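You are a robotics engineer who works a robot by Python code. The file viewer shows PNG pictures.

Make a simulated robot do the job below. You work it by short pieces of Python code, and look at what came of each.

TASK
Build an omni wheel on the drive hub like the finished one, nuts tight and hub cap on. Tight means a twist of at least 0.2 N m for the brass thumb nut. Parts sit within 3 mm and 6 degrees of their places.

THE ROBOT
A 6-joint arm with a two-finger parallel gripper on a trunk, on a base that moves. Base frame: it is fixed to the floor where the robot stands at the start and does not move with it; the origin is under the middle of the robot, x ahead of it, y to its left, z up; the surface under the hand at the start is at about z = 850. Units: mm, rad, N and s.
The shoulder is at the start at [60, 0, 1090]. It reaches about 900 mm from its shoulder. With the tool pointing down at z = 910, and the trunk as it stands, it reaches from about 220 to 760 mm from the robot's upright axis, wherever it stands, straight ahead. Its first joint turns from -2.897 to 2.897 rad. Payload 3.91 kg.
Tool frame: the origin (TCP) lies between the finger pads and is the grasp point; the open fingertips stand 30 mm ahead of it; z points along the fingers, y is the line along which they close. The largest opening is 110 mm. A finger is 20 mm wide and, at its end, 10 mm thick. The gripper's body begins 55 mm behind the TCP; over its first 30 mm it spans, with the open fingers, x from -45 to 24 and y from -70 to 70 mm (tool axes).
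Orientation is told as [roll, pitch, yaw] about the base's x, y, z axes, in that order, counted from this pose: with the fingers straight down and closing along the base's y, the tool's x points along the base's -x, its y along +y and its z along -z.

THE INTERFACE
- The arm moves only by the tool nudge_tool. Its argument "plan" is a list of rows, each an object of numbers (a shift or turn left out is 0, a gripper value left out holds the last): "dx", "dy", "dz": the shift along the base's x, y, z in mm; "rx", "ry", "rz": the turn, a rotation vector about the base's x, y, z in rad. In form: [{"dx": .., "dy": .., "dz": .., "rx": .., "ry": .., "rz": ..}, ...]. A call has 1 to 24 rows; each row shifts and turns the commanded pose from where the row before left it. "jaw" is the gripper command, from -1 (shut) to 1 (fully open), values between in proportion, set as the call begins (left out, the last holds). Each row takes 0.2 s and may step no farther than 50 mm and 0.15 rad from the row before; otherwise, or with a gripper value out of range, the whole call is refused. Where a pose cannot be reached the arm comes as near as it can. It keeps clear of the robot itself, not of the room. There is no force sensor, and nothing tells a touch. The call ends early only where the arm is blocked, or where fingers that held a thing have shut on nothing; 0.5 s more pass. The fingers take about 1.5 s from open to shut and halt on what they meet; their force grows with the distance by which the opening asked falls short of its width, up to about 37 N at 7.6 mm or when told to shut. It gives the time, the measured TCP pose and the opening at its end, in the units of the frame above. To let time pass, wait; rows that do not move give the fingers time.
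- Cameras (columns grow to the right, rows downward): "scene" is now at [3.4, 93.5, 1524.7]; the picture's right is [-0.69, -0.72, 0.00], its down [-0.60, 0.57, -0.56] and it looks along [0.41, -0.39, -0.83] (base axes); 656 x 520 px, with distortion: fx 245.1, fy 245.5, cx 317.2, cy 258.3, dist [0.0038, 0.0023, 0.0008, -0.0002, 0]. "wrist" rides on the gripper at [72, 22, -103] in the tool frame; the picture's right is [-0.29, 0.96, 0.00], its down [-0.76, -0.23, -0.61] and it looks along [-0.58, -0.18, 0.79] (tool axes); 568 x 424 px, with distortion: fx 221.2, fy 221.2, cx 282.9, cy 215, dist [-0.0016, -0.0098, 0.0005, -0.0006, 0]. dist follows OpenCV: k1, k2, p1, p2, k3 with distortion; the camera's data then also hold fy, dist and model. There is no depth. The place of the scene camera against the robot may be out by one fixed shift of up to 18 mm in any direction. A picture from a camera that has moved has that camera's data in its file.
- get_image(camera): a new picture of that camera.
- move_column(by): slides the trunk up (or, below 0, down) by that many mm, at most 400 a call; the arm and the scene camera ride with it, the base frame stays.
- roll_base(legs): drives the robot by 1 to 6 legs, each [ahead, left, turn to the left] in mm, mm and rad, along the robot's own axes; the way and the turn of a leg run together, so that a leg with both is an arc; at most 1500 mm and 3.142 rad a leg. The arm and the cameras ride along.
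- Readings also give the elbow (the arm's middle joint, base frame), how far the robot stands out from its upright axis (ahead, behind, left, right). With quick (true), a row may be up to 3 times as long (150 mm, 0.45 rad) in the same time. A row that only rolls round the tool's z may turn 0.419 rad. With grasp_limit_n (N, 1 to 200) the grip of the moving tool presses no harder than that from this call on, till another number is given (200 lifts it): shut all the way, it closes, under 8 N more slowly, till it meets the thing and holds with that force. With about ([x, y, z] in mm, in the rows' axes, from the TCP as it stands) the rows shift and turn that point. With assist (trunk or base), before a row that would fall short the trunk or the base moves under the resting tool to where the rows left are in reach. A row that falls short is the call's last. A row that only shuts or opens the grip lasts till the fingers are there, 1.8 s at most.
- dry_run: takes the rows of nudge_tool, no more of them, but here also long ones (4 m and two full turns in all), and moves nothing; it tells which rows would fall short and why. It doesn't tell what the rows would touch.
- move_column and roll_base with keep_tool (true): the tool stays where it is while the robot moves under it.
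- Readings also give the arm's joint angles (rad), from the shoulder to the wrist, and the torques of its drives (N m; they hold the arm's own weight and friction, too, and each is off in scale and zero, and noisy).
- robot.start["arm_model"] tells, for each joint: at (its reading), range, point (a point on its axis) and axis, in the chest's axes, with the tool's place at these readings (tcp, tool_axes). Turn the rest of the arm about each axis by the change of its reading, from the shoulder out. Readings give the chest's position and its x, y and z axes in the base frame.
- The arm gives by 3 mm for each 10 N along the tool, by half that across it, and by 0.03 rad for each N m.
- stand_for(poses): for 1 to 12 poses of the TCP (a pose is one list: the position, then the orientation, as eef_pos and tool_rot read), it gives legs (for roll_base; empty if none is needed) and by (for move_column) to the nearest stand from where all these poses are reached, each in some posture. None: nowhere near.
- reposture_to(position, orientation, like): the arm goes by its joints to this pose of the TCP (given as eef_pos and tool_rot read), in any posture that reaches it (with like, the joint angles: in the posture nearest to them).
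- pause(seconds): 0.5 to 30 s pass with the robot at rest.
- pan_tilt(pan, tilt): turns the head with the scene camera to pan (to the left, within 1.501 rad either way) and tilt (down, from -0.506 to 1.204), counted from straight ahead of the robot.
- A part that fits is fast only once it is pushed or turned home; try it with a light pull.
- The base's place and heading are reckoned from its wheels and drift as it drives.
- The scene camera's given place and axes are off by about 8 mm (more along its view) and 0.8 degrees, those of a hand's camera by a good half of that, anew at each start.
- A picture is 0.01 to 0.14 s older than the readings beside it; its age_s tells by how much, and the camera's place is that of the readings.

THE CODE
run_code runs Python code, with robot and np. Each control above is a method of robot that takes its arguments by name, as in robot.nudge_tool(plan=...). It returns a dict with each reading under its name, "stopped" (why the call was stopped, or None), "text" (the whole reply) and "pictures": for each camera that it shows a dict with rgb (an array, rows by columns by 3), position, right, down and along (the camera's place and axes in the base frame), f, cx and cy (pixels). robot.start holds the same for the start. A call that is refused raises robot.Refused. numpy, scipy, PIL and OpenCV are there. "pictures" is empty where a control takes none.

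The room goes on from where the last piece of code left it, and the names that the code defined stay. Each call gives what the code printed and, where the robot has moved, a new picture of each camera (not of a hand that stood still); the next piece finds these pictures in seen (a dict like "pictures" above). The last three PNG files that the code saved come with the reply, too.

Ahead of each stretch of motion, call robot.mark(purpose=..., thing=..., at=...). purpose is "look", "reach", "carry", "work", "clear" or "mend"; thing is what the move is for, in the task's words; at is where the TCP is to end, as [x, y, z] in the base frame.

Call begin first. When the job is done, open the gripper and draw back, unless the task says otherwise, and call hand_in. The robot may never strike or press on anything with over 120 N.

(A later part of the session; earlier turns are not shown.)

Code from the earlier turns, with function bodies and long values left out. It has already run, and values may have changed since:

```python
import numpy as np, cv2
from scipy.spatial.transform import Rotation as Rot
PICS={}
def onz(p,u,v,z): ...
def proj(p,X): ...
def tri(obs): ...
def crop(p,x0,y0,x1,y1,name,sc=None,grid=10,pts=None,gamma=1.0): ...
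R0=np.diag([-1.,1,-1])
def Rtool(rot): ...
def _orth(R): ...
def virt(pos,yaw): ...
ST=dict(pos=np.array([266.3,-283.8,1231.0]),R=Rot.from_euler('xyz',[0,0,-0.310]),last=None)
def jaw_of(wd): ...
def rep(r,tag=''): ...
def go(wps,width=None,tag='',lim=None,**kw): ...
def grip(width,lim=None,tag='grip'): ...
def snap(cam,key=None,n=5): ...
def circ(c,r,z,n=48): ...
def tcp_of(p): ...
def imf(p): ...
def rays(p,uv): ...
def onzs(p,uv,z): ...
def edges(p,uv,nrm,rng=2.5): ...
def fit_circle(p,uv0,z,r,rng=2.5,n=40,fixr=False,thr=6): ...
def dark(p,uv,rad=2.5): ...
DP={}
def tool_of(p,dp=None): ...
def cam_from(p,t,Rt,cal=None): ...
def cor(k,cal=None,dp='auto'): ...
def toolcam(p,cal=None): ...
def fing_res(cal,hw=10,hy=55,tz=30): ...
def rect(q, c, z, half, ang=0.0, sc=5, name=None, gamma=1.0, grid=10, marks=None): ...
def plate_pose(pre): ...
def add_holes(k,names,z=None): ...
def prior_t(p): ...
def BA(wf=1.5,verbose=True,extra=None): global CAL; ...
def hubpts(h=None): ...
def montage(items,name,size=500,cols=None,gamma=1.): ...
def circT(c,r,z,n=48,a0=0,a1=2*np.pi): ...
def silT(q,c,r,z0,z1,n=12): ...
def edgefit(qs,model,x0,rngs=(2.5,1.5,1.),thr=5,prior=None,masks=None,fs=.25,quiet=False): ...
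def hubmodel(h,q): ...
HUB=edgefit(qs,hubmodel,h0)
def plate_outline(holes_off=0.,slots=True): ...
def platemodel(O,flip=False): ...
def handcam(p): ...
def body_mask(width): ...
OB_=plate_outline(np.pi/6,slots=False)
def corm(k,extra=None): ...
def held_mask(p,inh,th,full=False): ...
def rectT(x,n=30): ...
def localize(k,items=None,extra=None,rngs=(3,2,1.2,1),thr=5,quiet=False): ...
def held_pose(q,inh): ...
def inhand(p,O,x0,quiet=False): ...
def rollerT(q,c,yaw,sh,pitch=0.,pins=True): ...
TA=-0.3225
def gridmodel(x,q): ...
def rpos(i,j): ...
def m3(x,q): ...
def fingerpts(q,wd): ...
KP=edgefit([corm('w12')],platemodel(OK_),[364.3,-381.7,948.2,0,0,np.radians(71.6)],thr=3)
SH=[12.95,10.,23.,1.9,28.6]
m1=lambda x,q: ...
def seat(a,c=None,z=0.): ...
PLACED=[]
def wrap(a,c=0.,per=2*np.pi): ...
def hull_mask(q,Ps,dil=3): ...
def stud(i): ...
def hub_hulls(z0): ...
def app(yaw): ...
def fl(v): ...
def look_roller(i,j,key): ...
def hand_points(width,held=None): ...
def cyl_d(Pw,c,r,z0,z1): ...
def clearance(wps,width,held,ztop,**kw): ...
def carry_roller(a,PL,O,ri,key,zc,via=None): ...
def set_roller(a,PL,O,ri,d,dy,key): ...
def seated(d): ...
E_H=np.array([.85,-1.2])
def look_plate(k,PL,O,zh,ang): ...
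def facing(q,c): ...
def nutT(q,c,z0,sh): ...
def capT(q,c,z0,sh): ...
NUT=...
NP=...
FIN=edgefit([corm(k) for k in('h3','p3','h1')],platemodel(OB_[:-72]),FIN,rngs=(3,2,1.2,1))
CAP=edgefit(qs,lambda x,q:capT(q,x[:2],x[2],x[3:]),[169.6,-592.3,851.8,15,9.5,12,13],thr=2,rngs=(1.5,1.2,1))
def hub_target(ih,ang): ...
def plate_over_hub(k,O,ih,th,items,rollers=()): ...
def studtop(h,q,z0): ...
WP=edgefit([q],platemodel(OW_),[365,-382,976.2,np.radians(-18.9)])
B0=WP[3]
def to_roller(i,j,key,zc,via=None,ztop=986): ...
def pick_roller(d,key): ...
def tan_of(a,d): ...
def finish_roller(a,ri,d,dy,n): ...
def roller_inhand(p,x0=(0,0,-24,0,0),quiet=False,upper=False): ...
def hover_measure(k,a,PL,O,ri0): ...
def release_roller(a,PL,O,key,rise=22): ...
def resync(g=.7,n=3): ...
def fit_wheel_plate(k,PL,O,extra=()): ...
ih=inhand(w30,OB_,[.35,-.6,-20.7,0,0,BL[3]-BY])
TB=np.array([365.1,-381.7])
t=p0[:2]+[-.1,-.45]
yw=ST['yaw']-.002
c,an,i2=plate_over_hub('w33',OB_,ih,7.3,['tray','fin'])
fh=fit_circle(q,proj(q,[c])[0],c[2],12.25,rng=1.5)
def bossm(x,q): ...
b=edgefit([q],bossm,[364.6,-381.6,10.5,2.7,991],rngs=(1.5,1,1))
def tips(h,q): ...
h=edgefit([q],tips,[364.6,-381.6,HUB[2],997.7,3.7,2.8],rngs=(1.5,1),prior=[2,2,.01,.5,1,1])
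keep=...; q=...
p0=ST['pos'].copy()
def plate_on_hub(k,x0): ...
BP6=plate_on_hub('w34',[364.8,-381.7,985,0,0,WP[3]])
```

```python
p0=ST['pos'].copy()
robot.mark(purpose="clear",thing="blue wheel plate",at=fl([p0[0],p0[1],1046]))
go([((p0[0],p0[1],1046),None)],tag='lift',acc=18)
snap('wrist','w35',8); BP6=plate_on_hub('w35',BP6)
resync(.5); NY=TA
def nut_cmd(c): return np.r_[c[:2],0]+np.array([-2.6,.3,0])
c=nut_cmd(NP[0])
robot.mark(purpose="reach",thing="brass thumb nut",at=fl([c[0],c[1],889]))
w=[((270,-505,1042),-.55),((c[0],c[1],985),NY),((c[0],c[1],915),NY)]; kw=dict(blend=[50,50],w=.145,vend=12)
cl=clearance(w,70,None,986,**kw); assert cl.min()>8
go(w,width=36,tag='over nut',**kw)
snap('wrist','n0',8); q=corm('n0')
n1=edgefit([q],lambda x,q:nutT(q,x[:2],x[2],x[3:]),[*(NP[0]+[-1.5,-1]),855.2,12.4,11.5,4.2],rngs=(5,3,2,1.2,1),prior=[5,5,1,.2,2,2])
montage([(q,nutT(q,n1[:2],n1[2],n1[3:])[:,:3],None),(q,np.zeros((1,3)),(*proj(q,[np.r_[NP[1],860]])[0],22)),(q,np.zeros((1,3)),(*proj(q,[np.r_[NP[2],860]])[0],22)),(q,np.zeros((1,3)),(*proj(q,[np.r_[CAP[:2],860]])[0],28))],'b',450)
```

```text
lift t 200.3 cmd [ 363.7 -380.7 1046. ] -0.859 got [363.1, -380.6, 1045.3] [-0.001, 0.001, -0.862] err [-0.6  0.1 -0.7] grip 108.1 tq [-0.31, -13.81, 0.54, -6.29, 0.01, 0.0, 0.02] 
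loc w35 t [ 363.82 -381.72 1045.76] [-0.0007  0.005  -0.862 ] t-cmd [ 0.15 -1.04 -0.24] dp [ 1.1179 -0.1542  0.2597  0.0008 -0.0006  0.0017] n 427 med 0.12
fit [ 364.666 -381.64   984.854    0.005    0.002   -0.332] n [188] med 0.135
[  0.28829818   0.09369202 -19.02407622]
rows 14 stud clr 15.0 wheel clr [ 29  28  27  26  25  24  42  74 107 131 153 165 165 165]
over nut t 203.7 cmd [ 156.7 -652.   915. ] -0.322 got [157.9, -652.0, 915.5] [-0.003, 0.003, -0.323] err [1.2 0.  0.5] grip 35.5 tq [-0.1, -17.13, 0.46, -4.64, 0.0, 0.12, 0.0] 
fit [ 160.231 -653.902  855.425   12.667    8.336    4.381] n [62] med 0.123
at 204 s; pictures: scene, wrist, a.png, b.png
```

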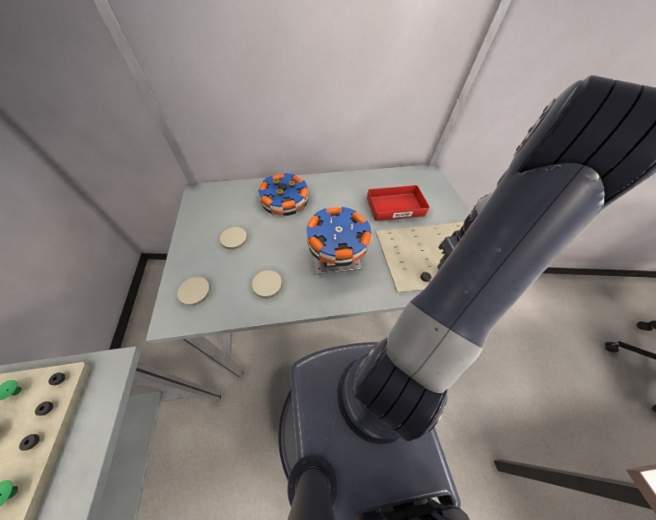

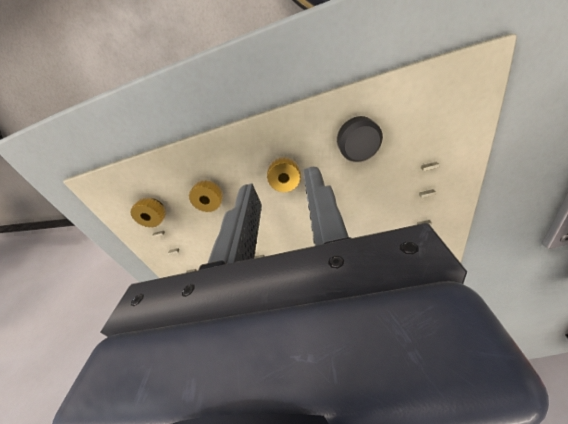

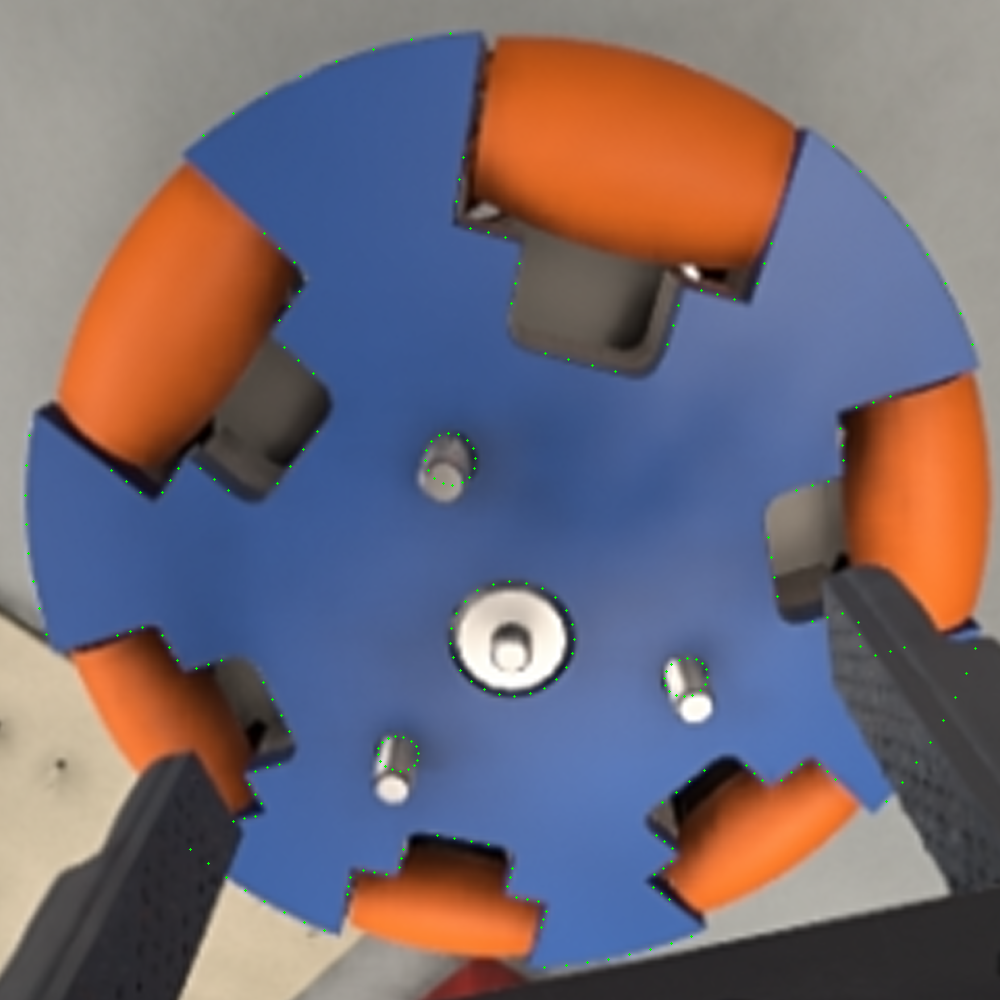

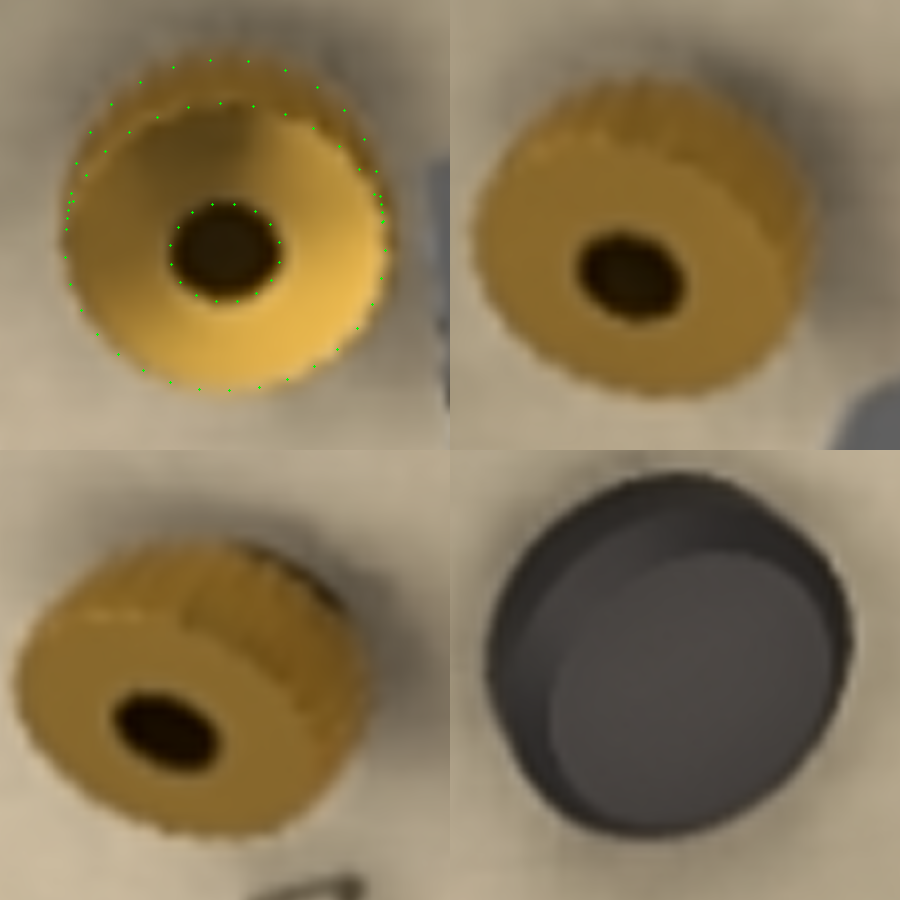

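```python
q=cor('n0'); localize('n0',['tray'],capT(q,CAP[:2],CAP[2],CAP[3:]),rngs=(4,3,2,1.2,1),thr=3)
NT=[]
for i in range(3):
    ob=[]
    for k in('w2','h1','w23','w25','w33','w35','n0'):
        q=cor(k); uv=proj(q,[np.r_[NP[i],867.5]])[0]
        if uv[0]<6: continue
        f=fit_circle(q,dark(q,uv,4) if k!='n0' else dark(q,uv,8),867.5,4.2,rng=1.5); ob.append((q,*f[0]))
    Xn,e_=tri(ob); print(Xn.round(2),e_); NT.append(Xn)
q=corm('n0'); zt=np.mean([v[2] for v in NT])
n1=edgefit([q],lambda x,q:np.vstack([nutT(q,x[3+2*i:5+2*i],zt-x[1],x[:3]) for i in range(3)]),np.r_[12.5,12,4.25,np.ravel([v[:2] for v in NT])],rngs=(2,1.2,1),thr=3)
montage([(q,nutT(q,n1[3+2*i:5+2*i],zt-n1[1],n1[:3])[:,:3],None) for i in range(3)],'b',400,cols=3)
Rh=q['Rt']@R0; print('rel',Rh.T@(np.r_[n1[3:5],zt]-q['t']))
```

```text
loc n0 t [ 157.99 -653.06  913.4 ] [-0.0013  0.0019 -0.3234] t-cmd [ 1.32 -1.03 -1.6 ] dp [ 0.6348  0.3023 -0.4435  0.0008  0.0003 -0.0019] n 128 med 0.12
[ 159.06 -652.12  867.52] [0.34, 0.36, 0.15, 0.1, 0.02, 0.14, 0.1]
[ 137.99 -716.61  867.56] [0.35, 0.1, 0.17, 0.06, 0.12, 0.19]
[ 119.36 -773.26  863.47] [2.03, 1.79, 0.57, 0.93, 1.36, 2.5]
fit [  12.406   10.266    4.245  159.685 -652.701  138.225 -717.803  120.276 -773.302] n [189] med 0.177
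rel [  1.57989168   0.94561144 -47.21851137]
at 204 s; pictures: b.png
```

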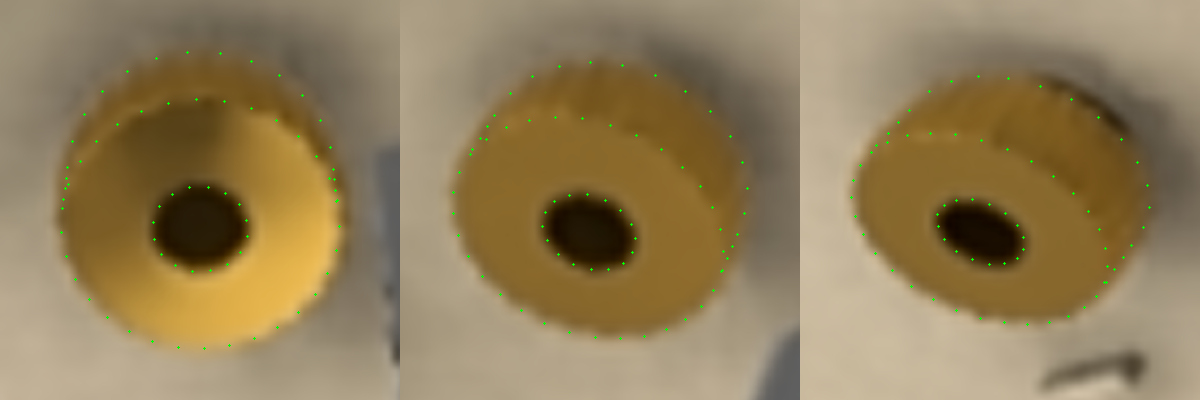

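```python
NSH=[12.35,10.3,4.22]; NZ=867.5
def look_nut(k,i):
    q=corm(k); x=edgefit([q],lambda x,q:nutT(q,x[:2],NZ-NSH[1],NSH),NP[i],rngs=(5,3,2,1.2,1),quiet=True); Rh=q['Rt']@R0
    d=np.r_[x,NZ]-(q['t']+Rh@np.array([.85,-.63,-21.7])); print('nut',x.round(2),'d',d.round(2)); return d
def nut_inhand(p,x0):
    q=handcam(p); q['mask']=cv2.erode(body_mask(float(p['grip_width'])+1),np.ones((3,3),np.uint8))
    m=lambda x,q:nutT(q,x[:2],x[2]-NSH[1],NSH)
    x=edgefit([q],m,x0,rngs=(4,2.5,1.5,1),prior=[3,.5,.15]); return x,(q,m(x,q)[:,:3],(281,190,40))
def pick_nut(d,key,i):
    p0=ST['pos'].copy(); t=p0+d*[.9,.9,1]
    go([((t[0],t[1],p0[2]-8),None),(t,None)],tag='down',blend=3,v=10,acc=8,vend=6)
    r=grip(0); p=snap('wrist',key,8); q=cor(key)
    q=localize(key,['tray'],np.vstack([capT(q,CAP[:2],CAP[2],CAP[3:])]+[nutT(q,c,NZ-NSH[1],NSH) for c in NP[i+1:]]),rngs=(4,3,2,1.2,1),thr=3)
    return nut_inhand(p,[.85,-.63,NZ-q['t'][2]])
q=corm('n0'); NP=[edgefit([q],lambda x,q:nutT(q,x[:2],NZ-NSH[1],NSH),c,rngs=(3,2,1.2,1)) for c in NP]
d=look_nut('n0',0)
ni,it=pick_nut(d,'nk0',0); montage([it],'a',700)
```

```text
fit [ 159.094 -652.281] n [59] med 0.135
fit [ 137.851 -716.847] n [64] med 0.185
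fit [ 120.062 -771.872] n [65] med 0.245
nut [ 159.11 -652.28] d [  0.56   1.66 -24.2 ]
down t 205.0 cmd [ 157.2 -650.5  890.8] -0.322 got [156.7, -648.9, 890.1] [-0.003, 0.003, -0.323] err [-0.5  1.6 -0.7] grip 35.5 tq [-0.2, -16.83, 0.48, -4.74, 0.01, 0.15, 0.0] 
grip t 205.8 cmd [ 157.2 -650.5  890.8] -0.322 got [156.2, -649.0, 889.7] [-0.002, 0.003, -0.323] err [-1.   1.5 -1.1] grip 25.0 tq [-0.03, -17.11, 0.58, -4.1, -0.02, 0.08, -0.02] 
loc nk0 t [ 157.35 -650.39  888.54] [-0.0012  0.0027 -0.3243] t-cmd [ 0.18  0.15 -2.26] dp [ 0.5829 -0.4876 -1.9174 -0.0003  0.0006  0.0002] n 249 med 0.13
fit [  2.435  -0.52  -21.131] n [38] med 0.136
at 206 s; pictures: scene, wrist, a.png
```

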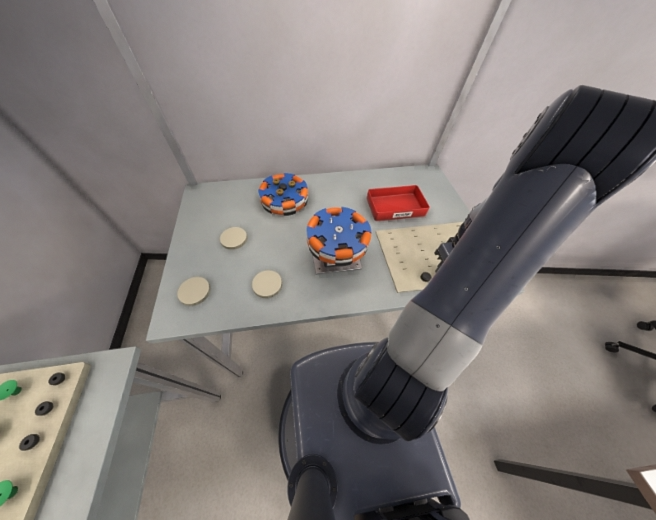

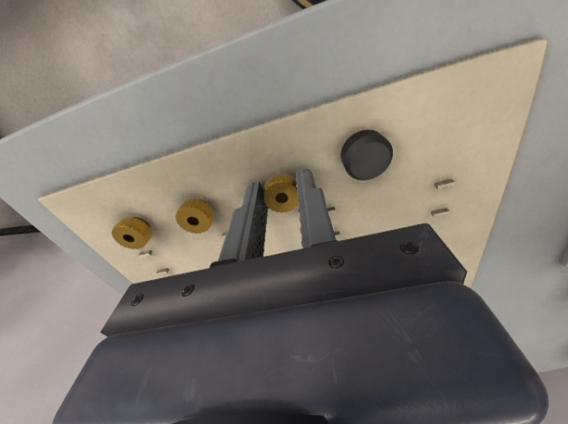

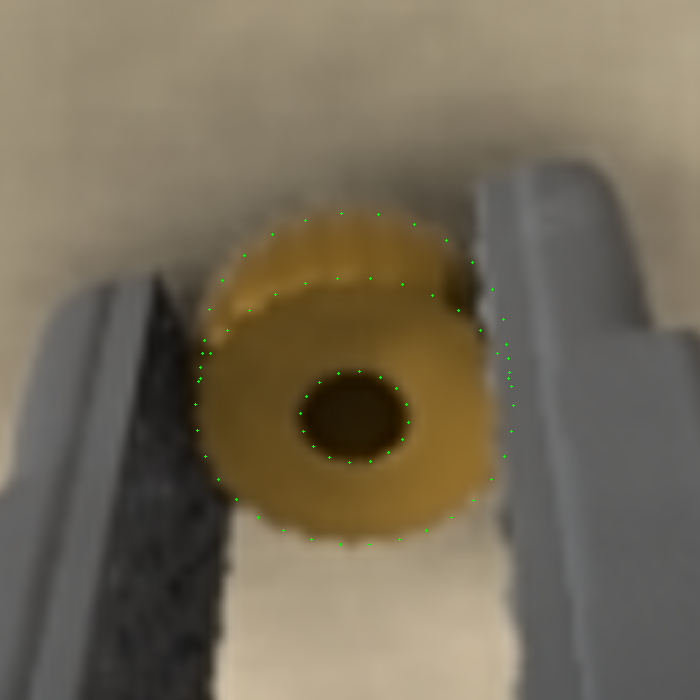

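```python
HT=np.array([364.23,-381.78,0.2023]); SHO=np.array([-31.,-256.]); E_R=np.array([.85,-1.0])
TRUE_OFF=np.array([362.9,-381.07])-KP[:2]      # picture frame -> arm frame
def studp(i,h=None):
    h=HT if h is None else h; a=h[2]+i*2*np.pi/3; return h[:2]+36*np.array([np.cos(a),np.sin(a)])
def R2(y): return np.array([[np.cos(y),-np.sin(y)],[np.sin(y),np.cos(y)]])
BLU=np.array([364.6,-381.68,984.8,-0.3315]); NUTS_ON=[]
def wheel_frame(k,extra=()):
    # shift of the wheel as seen in this picture (by the blue plate)
    q=corm(k); sh=np.r_[TRUE_OFF+R2(PICS[k]['cmdR'][2])@E_H,0]
    hulls=[np.vstack([circ(studp(i),13 if i in NUTS_ON else 4.6,985,12),circ(studp(i),13 if i in NUTS_ON else 4.6,1001,12)])+sh for i in range(3)]
    q['mask']=q['mask']|hull_mask(q,hulls+list(extra),5)|hull_mask(q,[T[T[:,2]>981]+sh for T in [np.vstack([circ([0,0],r_,0,16)[:,[2,0,1]]+[s_,0,0] for s_,r_ in[(-23,10),(-11,12.4),(0,13),(11,12.4),(23,10)]])@Rot.from_euler('z',y).as_matrix().T+c for c,y in PLACED[6:]]],3)
    x=edgefit([q],platemodel(OB_),BLU+np.r_[sh,0],rngs=(4,3,2,1.2,1),thr=3,prior=[3,3,.8,.003],quiet=True); PICS[k]['platefit2']=x
    return x[:3]-BLU[:3],q,x
def nut_vs_stud(k,i,ni):
    p=PICS[k]; q=cor(k); Rh=q['Rt']@R0; c=q['t']+Rh@ni; held=np.vstack([circ(c,13,c[2],16),circ(c,13,c[2]-15.5,16)])
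    sh,q,x=wheel_frame(k,[held]); s_=studp(i)+sh[:2]; cb=q['t']+Rh@(ni-[0,0,15.5])
    d=np.r_[s_-cb[:2],x[2]-cb[2]]; print(k,'wheel shift',sh.round(2),'stud-nut',d[:2].round(2),'gap under nut',(-d[2]).round(2))
    Mo=np.vstack([platemodel(OB_)(x,0)[:,:3],nutT(q,c[:2],c[2]-NSH[1],NSH)[:,:3]]+[circ(studp(j)+sh[:2],3,997.9+sh[2],12) for j in range(3)])
    return d,(q,Mo,(284,170,120))
def carry_nut(i,ni,key):
    s_=studp(i); az=np.arctan2(*(s_-SHO)[::-1]); yw=az+2.9; t=s_+TRUE_OFF-R2(yw)@(ni[:2]-E_H); zc=997.9+15.5-ni[2]; resync(.5); p0=ST['pos'].copy(); y0=ST['yaw']
    robot.mark(purpose="carry",thing="brass thumb nut",at=fl([t[0],t[1],zc]))
    w=[((p0[0],p0[1],p0[2]+30),y0),((p0[0],p0[1],zc+22),y0+.3*(yw-y0)),((t[0],t[1],zc+26),yw),((t[0],t[1],zc+7),yw)]; kw=dict(blend=[12,80,18],vend=9,w=.148)
    cl=clearance(w,25,circ([0,0],12.5,ni[2]-15.5,8),1001,**kw); assert cl[:-2].min()>5
    r=go(w,tag='hover nut',**kw); print(r['joint angles']); snap('wrist',key,8)
    return nut_vs_stud(key,i,ni)
d,it=carry_nut(0,ni,'nh0'); n2,it2=nut_inhand(PICS['nh0'],ni); montage([it,it2],'a',600)
```

```text
rows 28 stud clr 10.0 wheel clr [163 162 160 160 162 169 178 190 198 197 180 159 137 115  92  70  49  33  22  21  22  22  22  22  23  21   9   4]
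hover nut t 212.3 cmd [ 399.8 -373.7 1041.5] 2.631 got [401.3, -374.0, 1040.6] [-0.006, -0.004, 2.629] err [ 1.5 -0.3 -0.9] grip 25.0 tq [-0.41, -15.06, 0.47, -6.47, -0.07, -0.03, 0.03] 
[-0.038, 0.531, 0.0, 1.487, 0.007, 1.126, -2.904]
nh0 wheel shift [-1.68  3.54 -0.53] stud-nut [-1.88  0.11] gap under nut 18.93
fit [  2.373  -0.561 -21.165] n [31] med 0.119
at 212 s; pictures: scene, wrist, a.png
```

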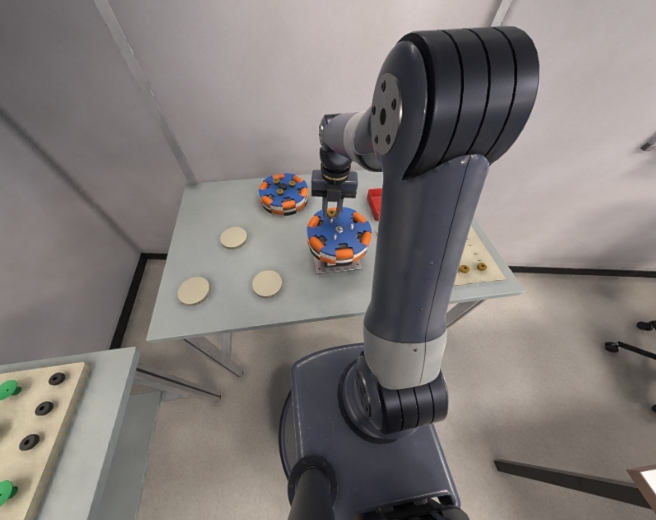

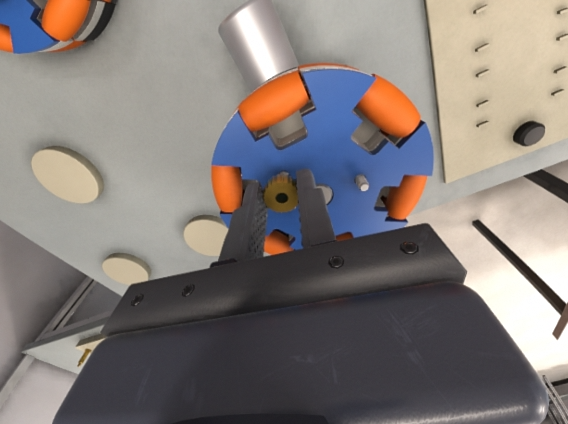

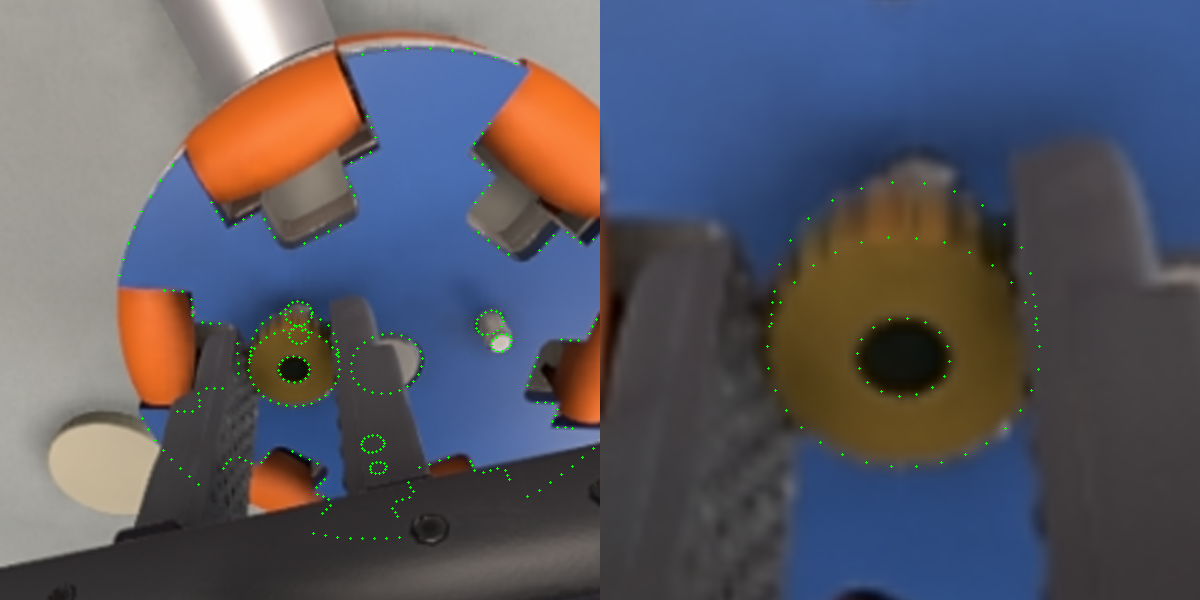

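```python
p0=ST['pos'].copy(); t=p0[:2]+d[:2]
go([((t[0],t[1],p0[2]-3),None),((t[0],t[1],p0[2]-8.8),None)],tag='on stud',blend=1,v=4,acc=5,vend=4)
snap('wrist','np0',8); n2,it2=nut_inhand(PICS['np0'],ni); d,it=nut_vs_stud('np0',0,ni); montage([it,it2],'a',600)
```

```text
on stud t 213.0 cmd [ 397.9 -373.6 1032.7] 2.631 got [398.4, -374.7, 1032.5] [-0.006, -0.006, 2.628] err [ 0.5 -1.1 -0.2] grip 25.0 tq [-0.14, -15.19, 0.45, -7.05, -0.13, -0.03, -0.01] 
fit [  2.399  -0.623 -21.157] n [29] med 0.113
np0 wheel shift [-2.21  2.14  0.08] stud-nut [-0.37  0.27] gap under nut 9.94
at 213 s; pictures: scene, wrist, a.png
```

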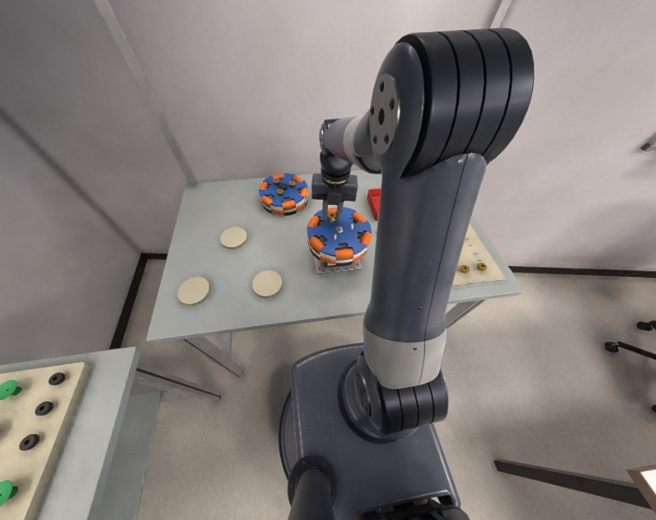

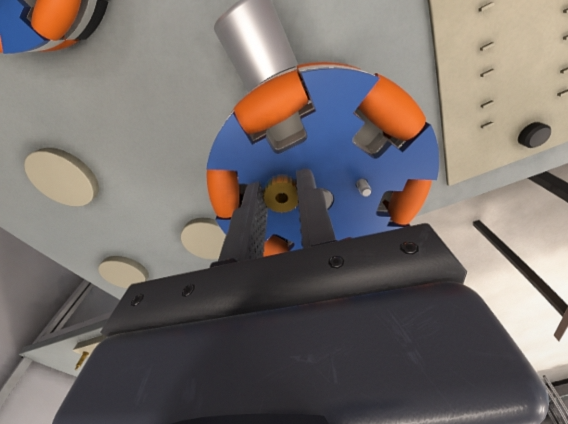

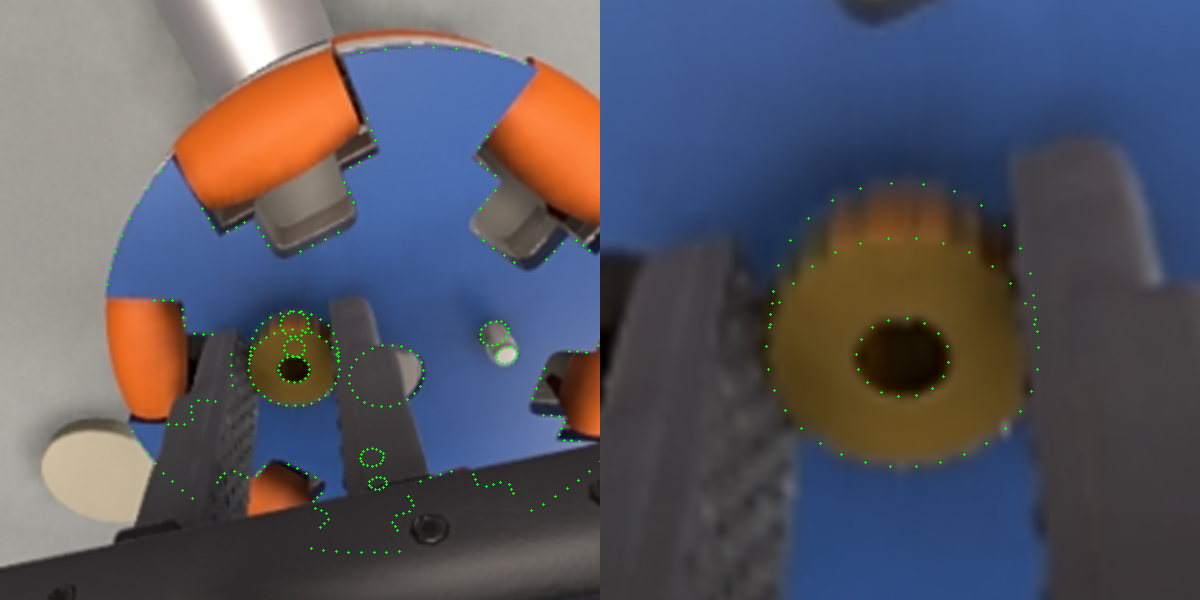

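```python
p0=ST['pos'].copy(); t=p0[:2]+d[:2]*.8
go([((t[0],t[1],p0[2]-6),None)],tag='on stud',v=4,acc=5,vend=4)
snap('wrist','np0b',8); n2,it2=nut_inhand(PICS['np0b'],ni); d,it=nut_vs_stud('np0b',0,ni); montage([it,it2],'a',600)
```

```text
on stud t 213.7 cmd [ 397.6 -373.3 1026.7] 2.631 got [399.9, -374.1, 1026.9] [-0.006, -0.004, 2.628] err [ 2.3 -0.8  0.2] grip 25.0 tq [1.36, -14.05, 0.49, -5.92, -0.33, 0.07, -0.07] 
fit [  2.36   -0.582 -21.153] n [29] med 0.111
np0b wheel shift [-2.07  1.18  0.21] stud-nut [ 0.06 -0.39] gap under nut 5.08
at 214 s; pictures: scene, wrist, a.png
```

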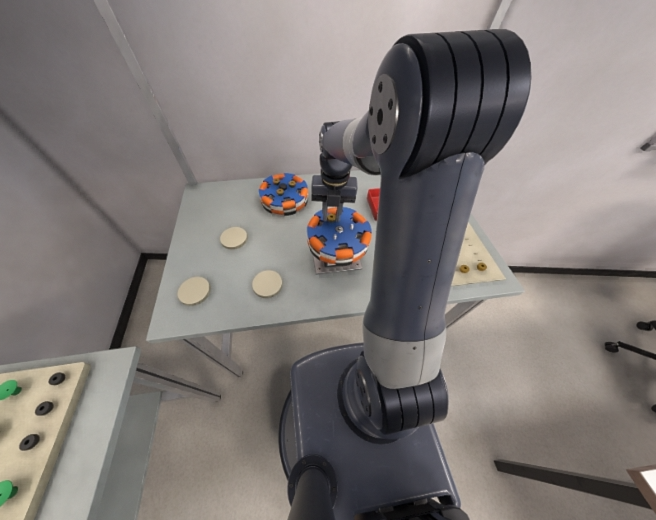

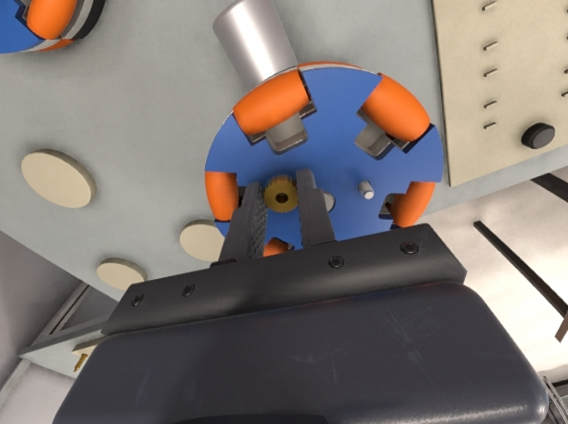

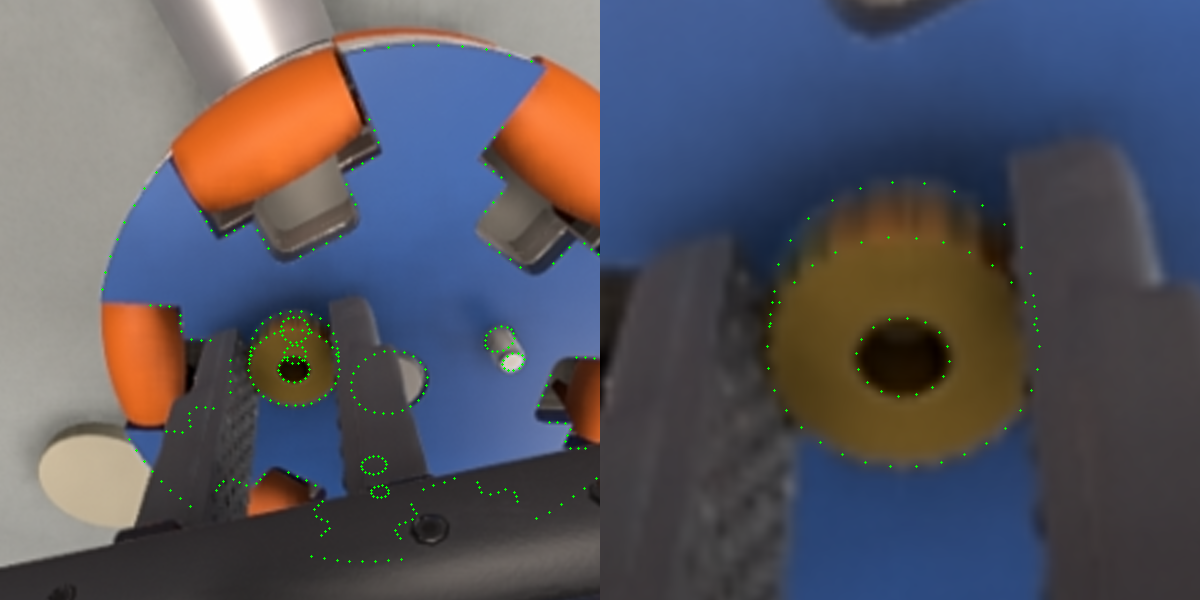

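```python
def screw(ang,dz,ni,step=.35,lim=None,dxy=(0,0),tag='screw',ramp=True):
    n=max(1,int(np.ceil(abs(ang)/step))); off=ni[:2]-E_R; y=ST['yaw']; rows=[]; pos=ST['pos'].copy()
    for k in range(n):
        y2=y+ang/n; dd=R2(y)@off-R2(y2)@off+np.array(dxy)/n; rows.append(dict(dx=float(dd[0]),dy=float(dd[1]),dz=float(dz/n),rz=float(ang/n))); pos+=[dd[0],dd[1],dz/n]; y=y2
    a=dict(plan=rows)
    if lim is not None: a['grasp_limit_n']=lim
    r=robot.nudge_tool(**a); ST['pos']=pos; ST['yaw']=y; ST['R']=Rot.from_euler('z',y); rep(r,tag)
    if r['stopped']: print(r['text'])
    return r
robot.mark(purpose="work",thing="brass thumb nut",at=fl(ST['pos']-[0,0,5]))
try: r=screw(-1.4,-1.8,ni)
except robot.Refused as e:
    print('refused',e); r=screw(-1.4,-1.8,ni,step=.148)
snap('wrist','ns0',8); n2,it2=nut_inhand(PICS['ns0'],ni); d,it=nut_vs_stud('ns0',0,ni); montage([it,it2],'a',600); print(r['joint angles'])
```

```text
screw t 215.0 cmd [ 395.9 -374.6 1024.9] 1.231 got [397.4, -375.6, 1026.5] [-0.004, -0.003, 1.239] err [ 1.5 -1.   1.6] grip 25.0 tq [1.92, -12.63, 0.52, -3.83, -0.7, 0.26, 0.02] 
fit [  2.342  -0.516 -21.126] n [37] med 0.127
ns0 wheel shift [0.09 2.38 0.04] stud-nut [-0.19 -0.24] gap under nut 5.0
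[-0.037, 0.541, 0.0, 1.522, 0.005, 1.077, -1.511]
at 215 s; pictures: scene, wrist, a.png
```

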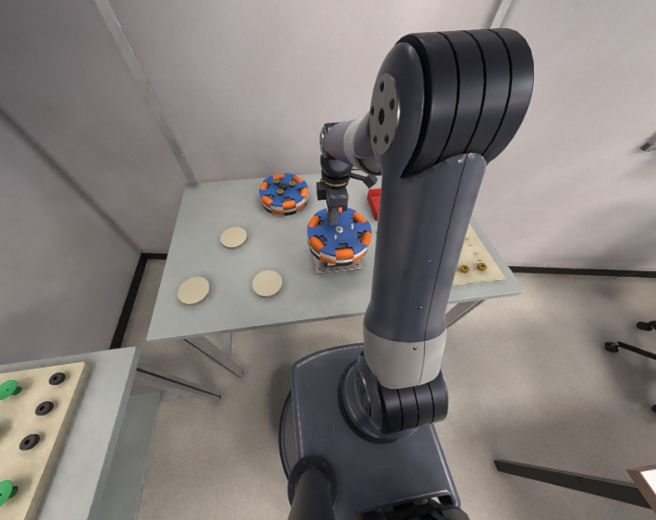

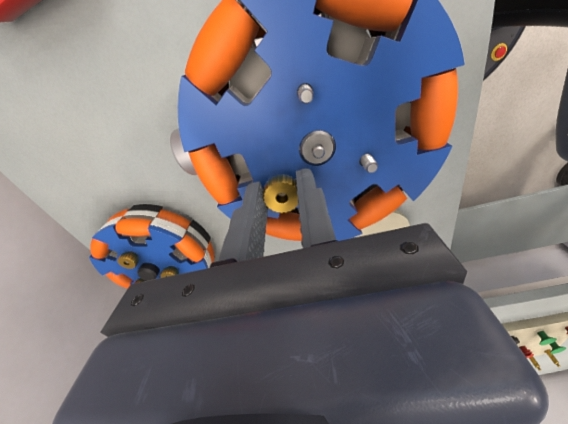

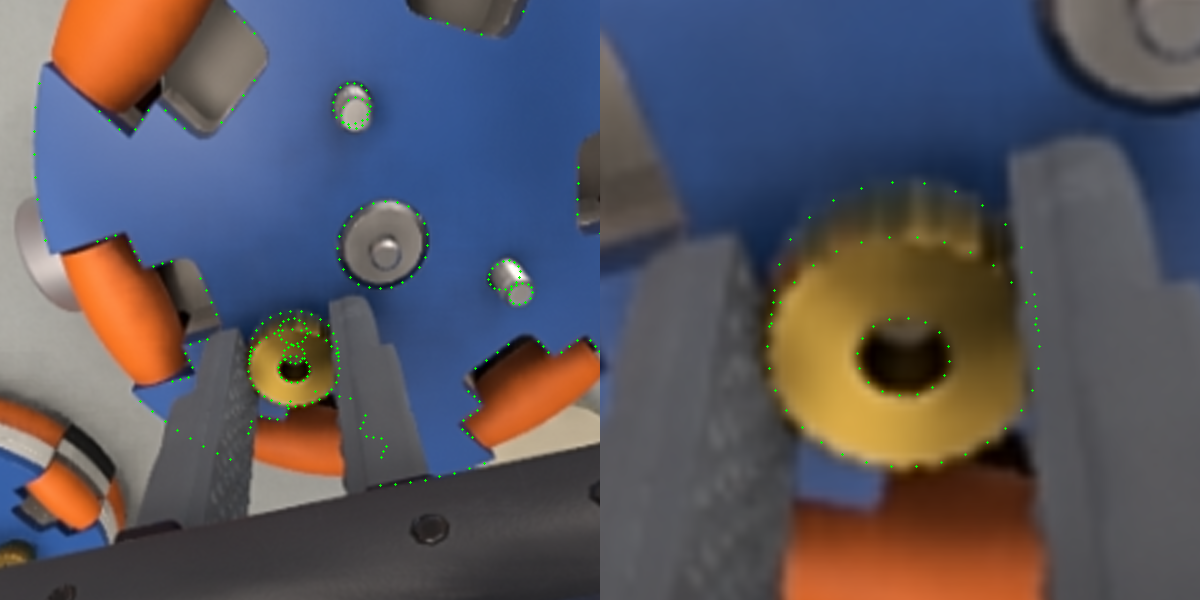

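```python
def side(r):
    tq=r['joint torques']; e=np.array(r['eef_pos'][:2])-SHO; L=np.linalg.norm(e); er=e/L; et=np.array([-er[1],er[0]])
    Ft=.3*tq[0]/(L/1000)+.7*(-tq[4]/.205); Fr=(tq[5]-.04)/.232; return Fr*er+Ft*et
def corr(r,g=.12): return np.clip(side(r)*g,-1,1)
r=screw(-2.2,-.2,ni,step=.37,lim=20,dxy=corr(r)); print(side(r).round(1))
snap('wrist','ns1',8); n2,it2=nut_inhand(PICS['ns1'],ni); d,it=nut_vs_stud('ns1',0,ni)
if abs(r['joint torques'][6])<.12:
    r=screw(-2.2,-.4,ni,step=.37,dxy=corr(r)); print(side(r).round(1))
    snap('wrist','ns2',8); n2,it2=nut_inhand(PICS['ns2'],ni); d,it=nut_vs_stud('ns2',0,ni)
montage([it,it2],'a',600); print(r['joint angles'])
```

```text
screw t 216.8 cmd [ 394.9 -371.6 1024.7] -0.969 got [398.3, -372.8, 1025.8] [0.002, -0.005, -0.966] err [ 3.4 -1.2  1.1] grip 25.2 tq [0.76, -12.94, 0.54, -3.95, -0.02, 0.8, 0.0] 
[ 3.3 -0.3]
fit [  2.606  -0.528 -21.124] n [40] med 0.121
ns1 wheel shift [-1.5  -0.66  0.13] stud-nut [-0.06 -0.15] gap under nut 4.58
screw t 218.3 cmd [ 398.2 -372.2 1024.3] -3.169 got [399.2, -374.0, 1025.5] [0.005, 0.006, 3.119] err [ 1.  -1.8  1.2] grip 25.2 tq [-0.01, -12.54, 0.48, -3.26, 0.08, 0.71, 0.04] 
[ 2.7 -1. ]
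fit [  2.559  -0.514 -21.089] n [38] med 0.13
ns2 wheel shift [-3.13  2.24  0.8 ] stud-nut [-0.2  -0.23] gap under nut 3.87
[-0.045, 0.543, 0.0, 1.52, -0.005, 1.072, 2.902]
at 218 s; pictures: scene, wrist, a.png
```

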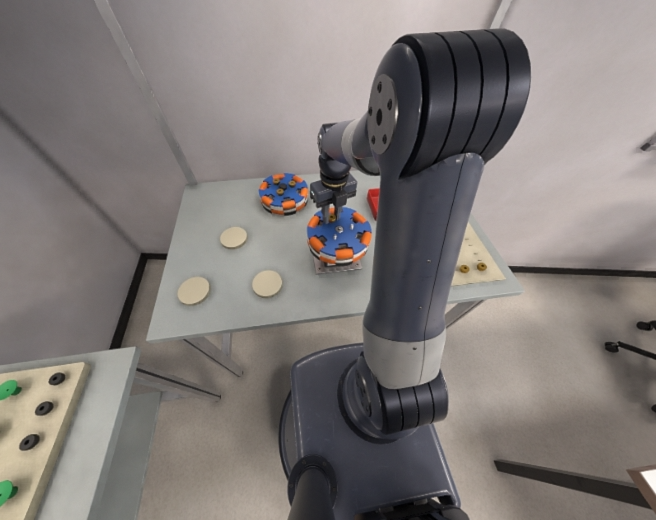

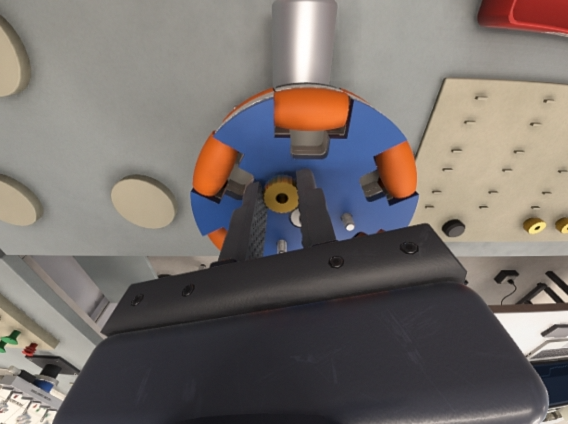

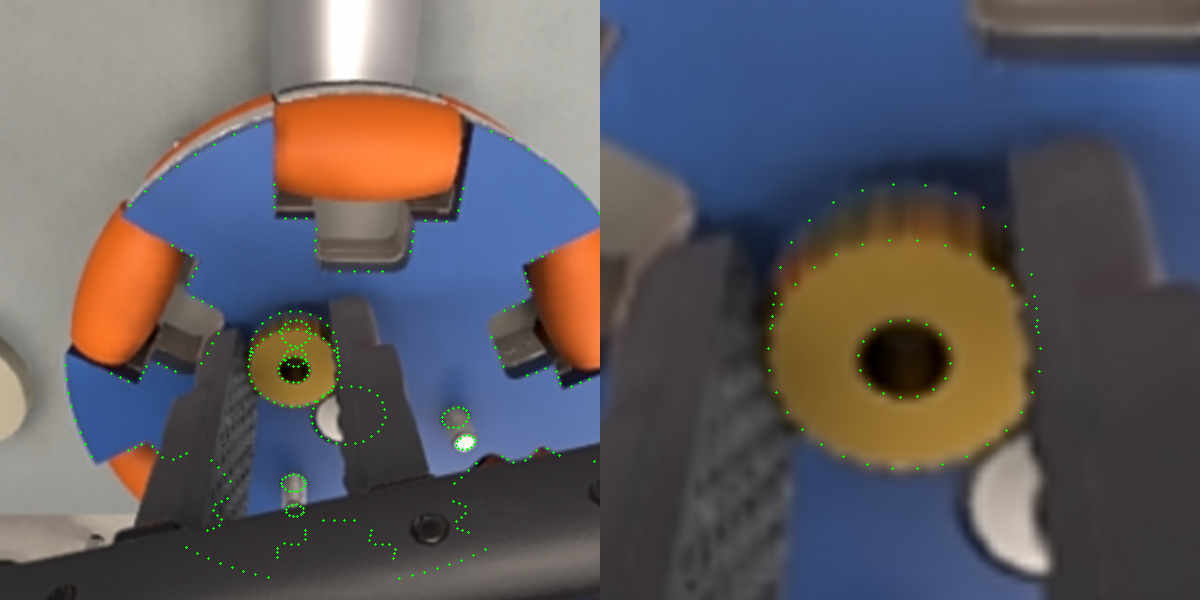

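```python
def nut_free(k,i,gap0):
    # nut known to be on its stud: get its height and its place in the hand
    p=PICS[k]; q=cor(k); Rh=q['Rt']@R0; c0=np.r_[studp(i)+TRUE_OFF+R2(p['cmdR'][2])@E_H,BLU[2]+gap0+15.5]
    sh,q,x=wheel_frame(k,[np.vstack([circ(c0,14,c0[2],16),circ(c0,14,985,16)])]); s_=studp(i)+sh[:2]
    q['mask']=cv2.erode(body_mask(float(p['grip_width'])+1),np.ones((3,3),np.uint8))
    m=lambda v,q:np.vstack([circT(s_+v[:2],NSH[0],x[2]+15.5+v[2],32),circT(s_+v[:2],NSH[2],x[2]+15.5+v[2],20)])
    v=edgefit([q],m,[.1,.2,gap0],rngs=(3,2,1.2,1),prior=[.1,.1,3],quiet=True); c=np.r_[s_+v[:2],x[2]+15.5+v[2]]; ni=Rh.T@(c-q['t'])
    print(k,'gap',v[2].round(2),'off',v[:2].round(2),'in hand',ni.round(2)); return v[2],ni,(q,np.vstack([m(v,q),platemodel(OB_)(x,0)])[:,:3],(281,185,60))
def rewind(ni,r,dz,ang=5.8):
    grip(33,tag='open'); sh=R2(ST['yaw'])@(ni[:2]-E_R)+corr(r,.06)
    return screw(ang,dz,np.r_[E_R,0],step=.415,dxy=sh,tag='rewind')
gap,_,_=nut_free('ns2',0,3.9)
r=rewind(n2,r,2.0)
snap('wrist','nr0',8); gap,ni,it0=nut_free('nr0',0,gap)
assert np.linalg.norm(ni[:2]-[.85,-.6])<2.5
r=grip(0,lim=20); print(side(r).round(1)); ni[1]=-.55
r=screw(-5.8,-1.8,ni,step=.39,dxy=corr(r)); print(side(r).round(1))
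snap('wrist','ns3',8); gap,ni,it1=nut_free('ns3',0,gap-1.15); montage([it0,it1],'a',500)
```

```text
ns2 gap 4.12 off [0.09 0.27] in hand [  2.46  -0.46 -20.88]
open t 218.9 cmd [ 398.2 -372.2 1024.3] -3.169 got [397.6, -373.0, 1022.9] [0.002, -0.003, 3.12] err [-0.6 -0.8 -1.4] grip 33.2 tq [-0.23, -14.77, 0.43, -6.65, -0.02, 0.08, -0.01] 
rewind t 222.4 cmd [ 396.6 -372.7 1026.3] 2.631 got [396.5, -373.0, 1024.8] [-0.001, 0.001, 2.636] err [-0.1 -0.3 -1.5] grip 33.2 tq [-0.2, -15.39, 0.56, -6.43, -0.09, 0.02, -0.04] 
nr0 gap 4.28 off [0.07 0.13] in hand [  0.13  -1.34 -20.12]
grip t 223.2 cmd [ 396.6 -372.7 1026.3] 2.631 got [397.8, -371.9, 1026.4] [-0.001, 0.001, 2.636] err [1.2 0.8 0.1] grip 25.0 tq [0.81, -14.6, 0.5, -5.16, -0.11, 0.21, -0.08] 
[0.9 0.7]
screw t 226.9 cmd [ 396.4 -372.9 1024.5] -3.169 got [396.1, -373.0, 1025.0] [0.003, 0.0, 3.112] err [-0.3 -0.1  0.5] grip 25.0 tq [-2.52, -14.6, 0.52, -5.56, 0.75, 0.1, 0.02] 
[-0.9 -4.2]
ns3 gap 3.14 off [0.1  0.28] in hand [ -0.19  -0.42 -20.51]
at 227 s; pictures: scene, wrist, a.png
```

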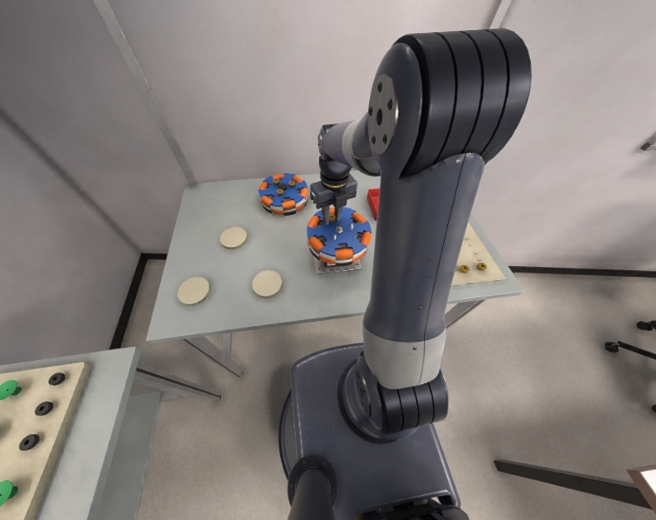

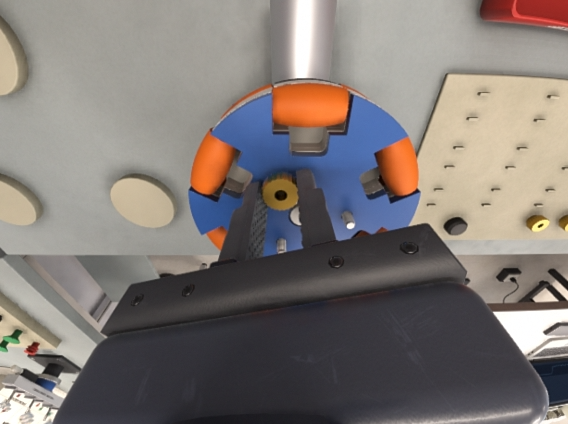

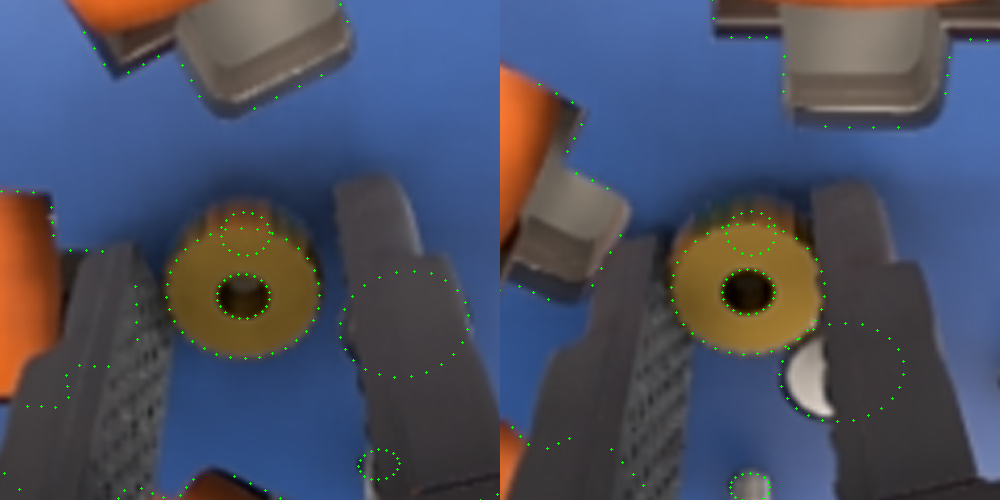

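```python
def rewind(ni,r,dz,ang=5.8):
    grip(33,tag='open'); sh=R2(ST['yaw'])@(ni[:2]-E_R)*.7+corr(r,.08)
    return screw(ang,dz,np.r_[E_R,0],step=.415,dxy=sh,tag='rewind')
E_R=np.array([.6,-.7])
def regrip(i,ni,r,gap,key,ang=5.8,lim=20):
    r=rewind(ni,r,.8+(ni[2]+22)*.8,ang)
    snap('wrist',key,6); gap,ni,it0=nut_free(key,i,gap)
    assert np.linalg.norm(ni[:2]-[.7,-.6])<2.8
    r=grip(0,lim=lim); ni[1]=-.55; return r,gap,ni
def stroke(i,ni,r,gap,ang,key,step=.39):
    r=screw(-ang,-ang*.2-.3,ni,step=step,dxy=corr(r)); print('   side',side(r).round(1),'j7',r['joint angles'][6],'twist',r['joint torques'][6])
    snap('wrist',key,6); gap,ni,it=nut_free(key,i,gap-ang*.2); return r,gap,ni,it
r,gap,ni=regrip(0,ni,r,gap,'nr1')
r,gap,ni,it=stroke(0,ni,r,gap,5.8,'ns4')
for k in('w23','w35','h11','ns0'):
    q=corm(k); sh=np.zeros(3) if k in DP else np.r_[TRUE_OFF+R2(PICS[k]['cmdR'][2])@E_H,0]
    f=edgefit([q],platemodel(OB_[:-72]),FIN+np.r_[sh,0],rngs=(4,2,1.2,1),prior=[3,3,.5,.003],quiet=True)
    def m(v,q): return np.vstack([np.vstack([circT(c,NSH[0],f[2]+v[0],32),circT(c,NSH[2],f[2]+v[0],20)]) for c in [f[:2]+36*np.array([np.cos(a_),np.sin(a_)]) for a_ in f[3]+np.pi/6+np.arange(3)*2*np.pi/3]])
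    v=edgefit([q],m,[15.5],rngs=(3,2,1.2,1))
    if k=='w23': it2=(q,m(v,q)[:,:3],None)
montage([it,it2],'a',500)
```

```text
open t 227.6 cmd [ 396.4 -372.9 1024.5] -3.169 got [397.6, -370.6, 1023.9] [0.004, -0.003, 3.121] err [ 1.2  2.3 -0.6] grip 33.2 tq [0.29, -14.6, 0.52, -6.7, 0.0, 0.12, -0.07] 
rewind t 230.8 cmd [ 396.9 -373.4 1026.5] 2.631 got [397.3, -372.2, 1025.1] [-0.004, -0.004, 2.638] err [ 0.4  1.2 -1.4] grip 33.2 tq [0.28, -15.52, 0.55, -6.63, 0.05, 0.07, 0.0] 
nr1 gap 2.9 off [0.15 0.22] in hand [ -0.18  -0.61 -22.02]
grip t 231.8 cmd [ 396.9 -373.4 1026.5] 2.631 got [397.1, -372.0, 1024.7] [-0.002, -0.004, 2.639] err [ 0.2  1.4 -1.8] grip 25.0 tq [0.89, -15.25, 0.54, -7.85, -0.27, -0.22, -0.07] 
screw t 235.3 cmd [ 396.7 -373.5 1025.1] -3.169 got [398.0, -373.8, 1023.6] [0.0, -0.004, 3.116] err [ 1.3 -0.3 -1.5] grip 24.9 tq [0.39, -14.01, 0.51, -6.67, -0.46, -0.13, -0.01] 
   side [-0.2  2. ] j7 2.899 twist -0.01
ns4 gap 1.99 off [0.12 0.23] in hand [ -0.36  -0.45 -21.45]
fit [16.056] n [136] med 0.127
fit [16.027] n [132] med 0.127
fit [16.088] n [81] med 0.235
fit [16.152] n [43] med 0.152
at 235 s; pictures: scene, wrist, a.png
```

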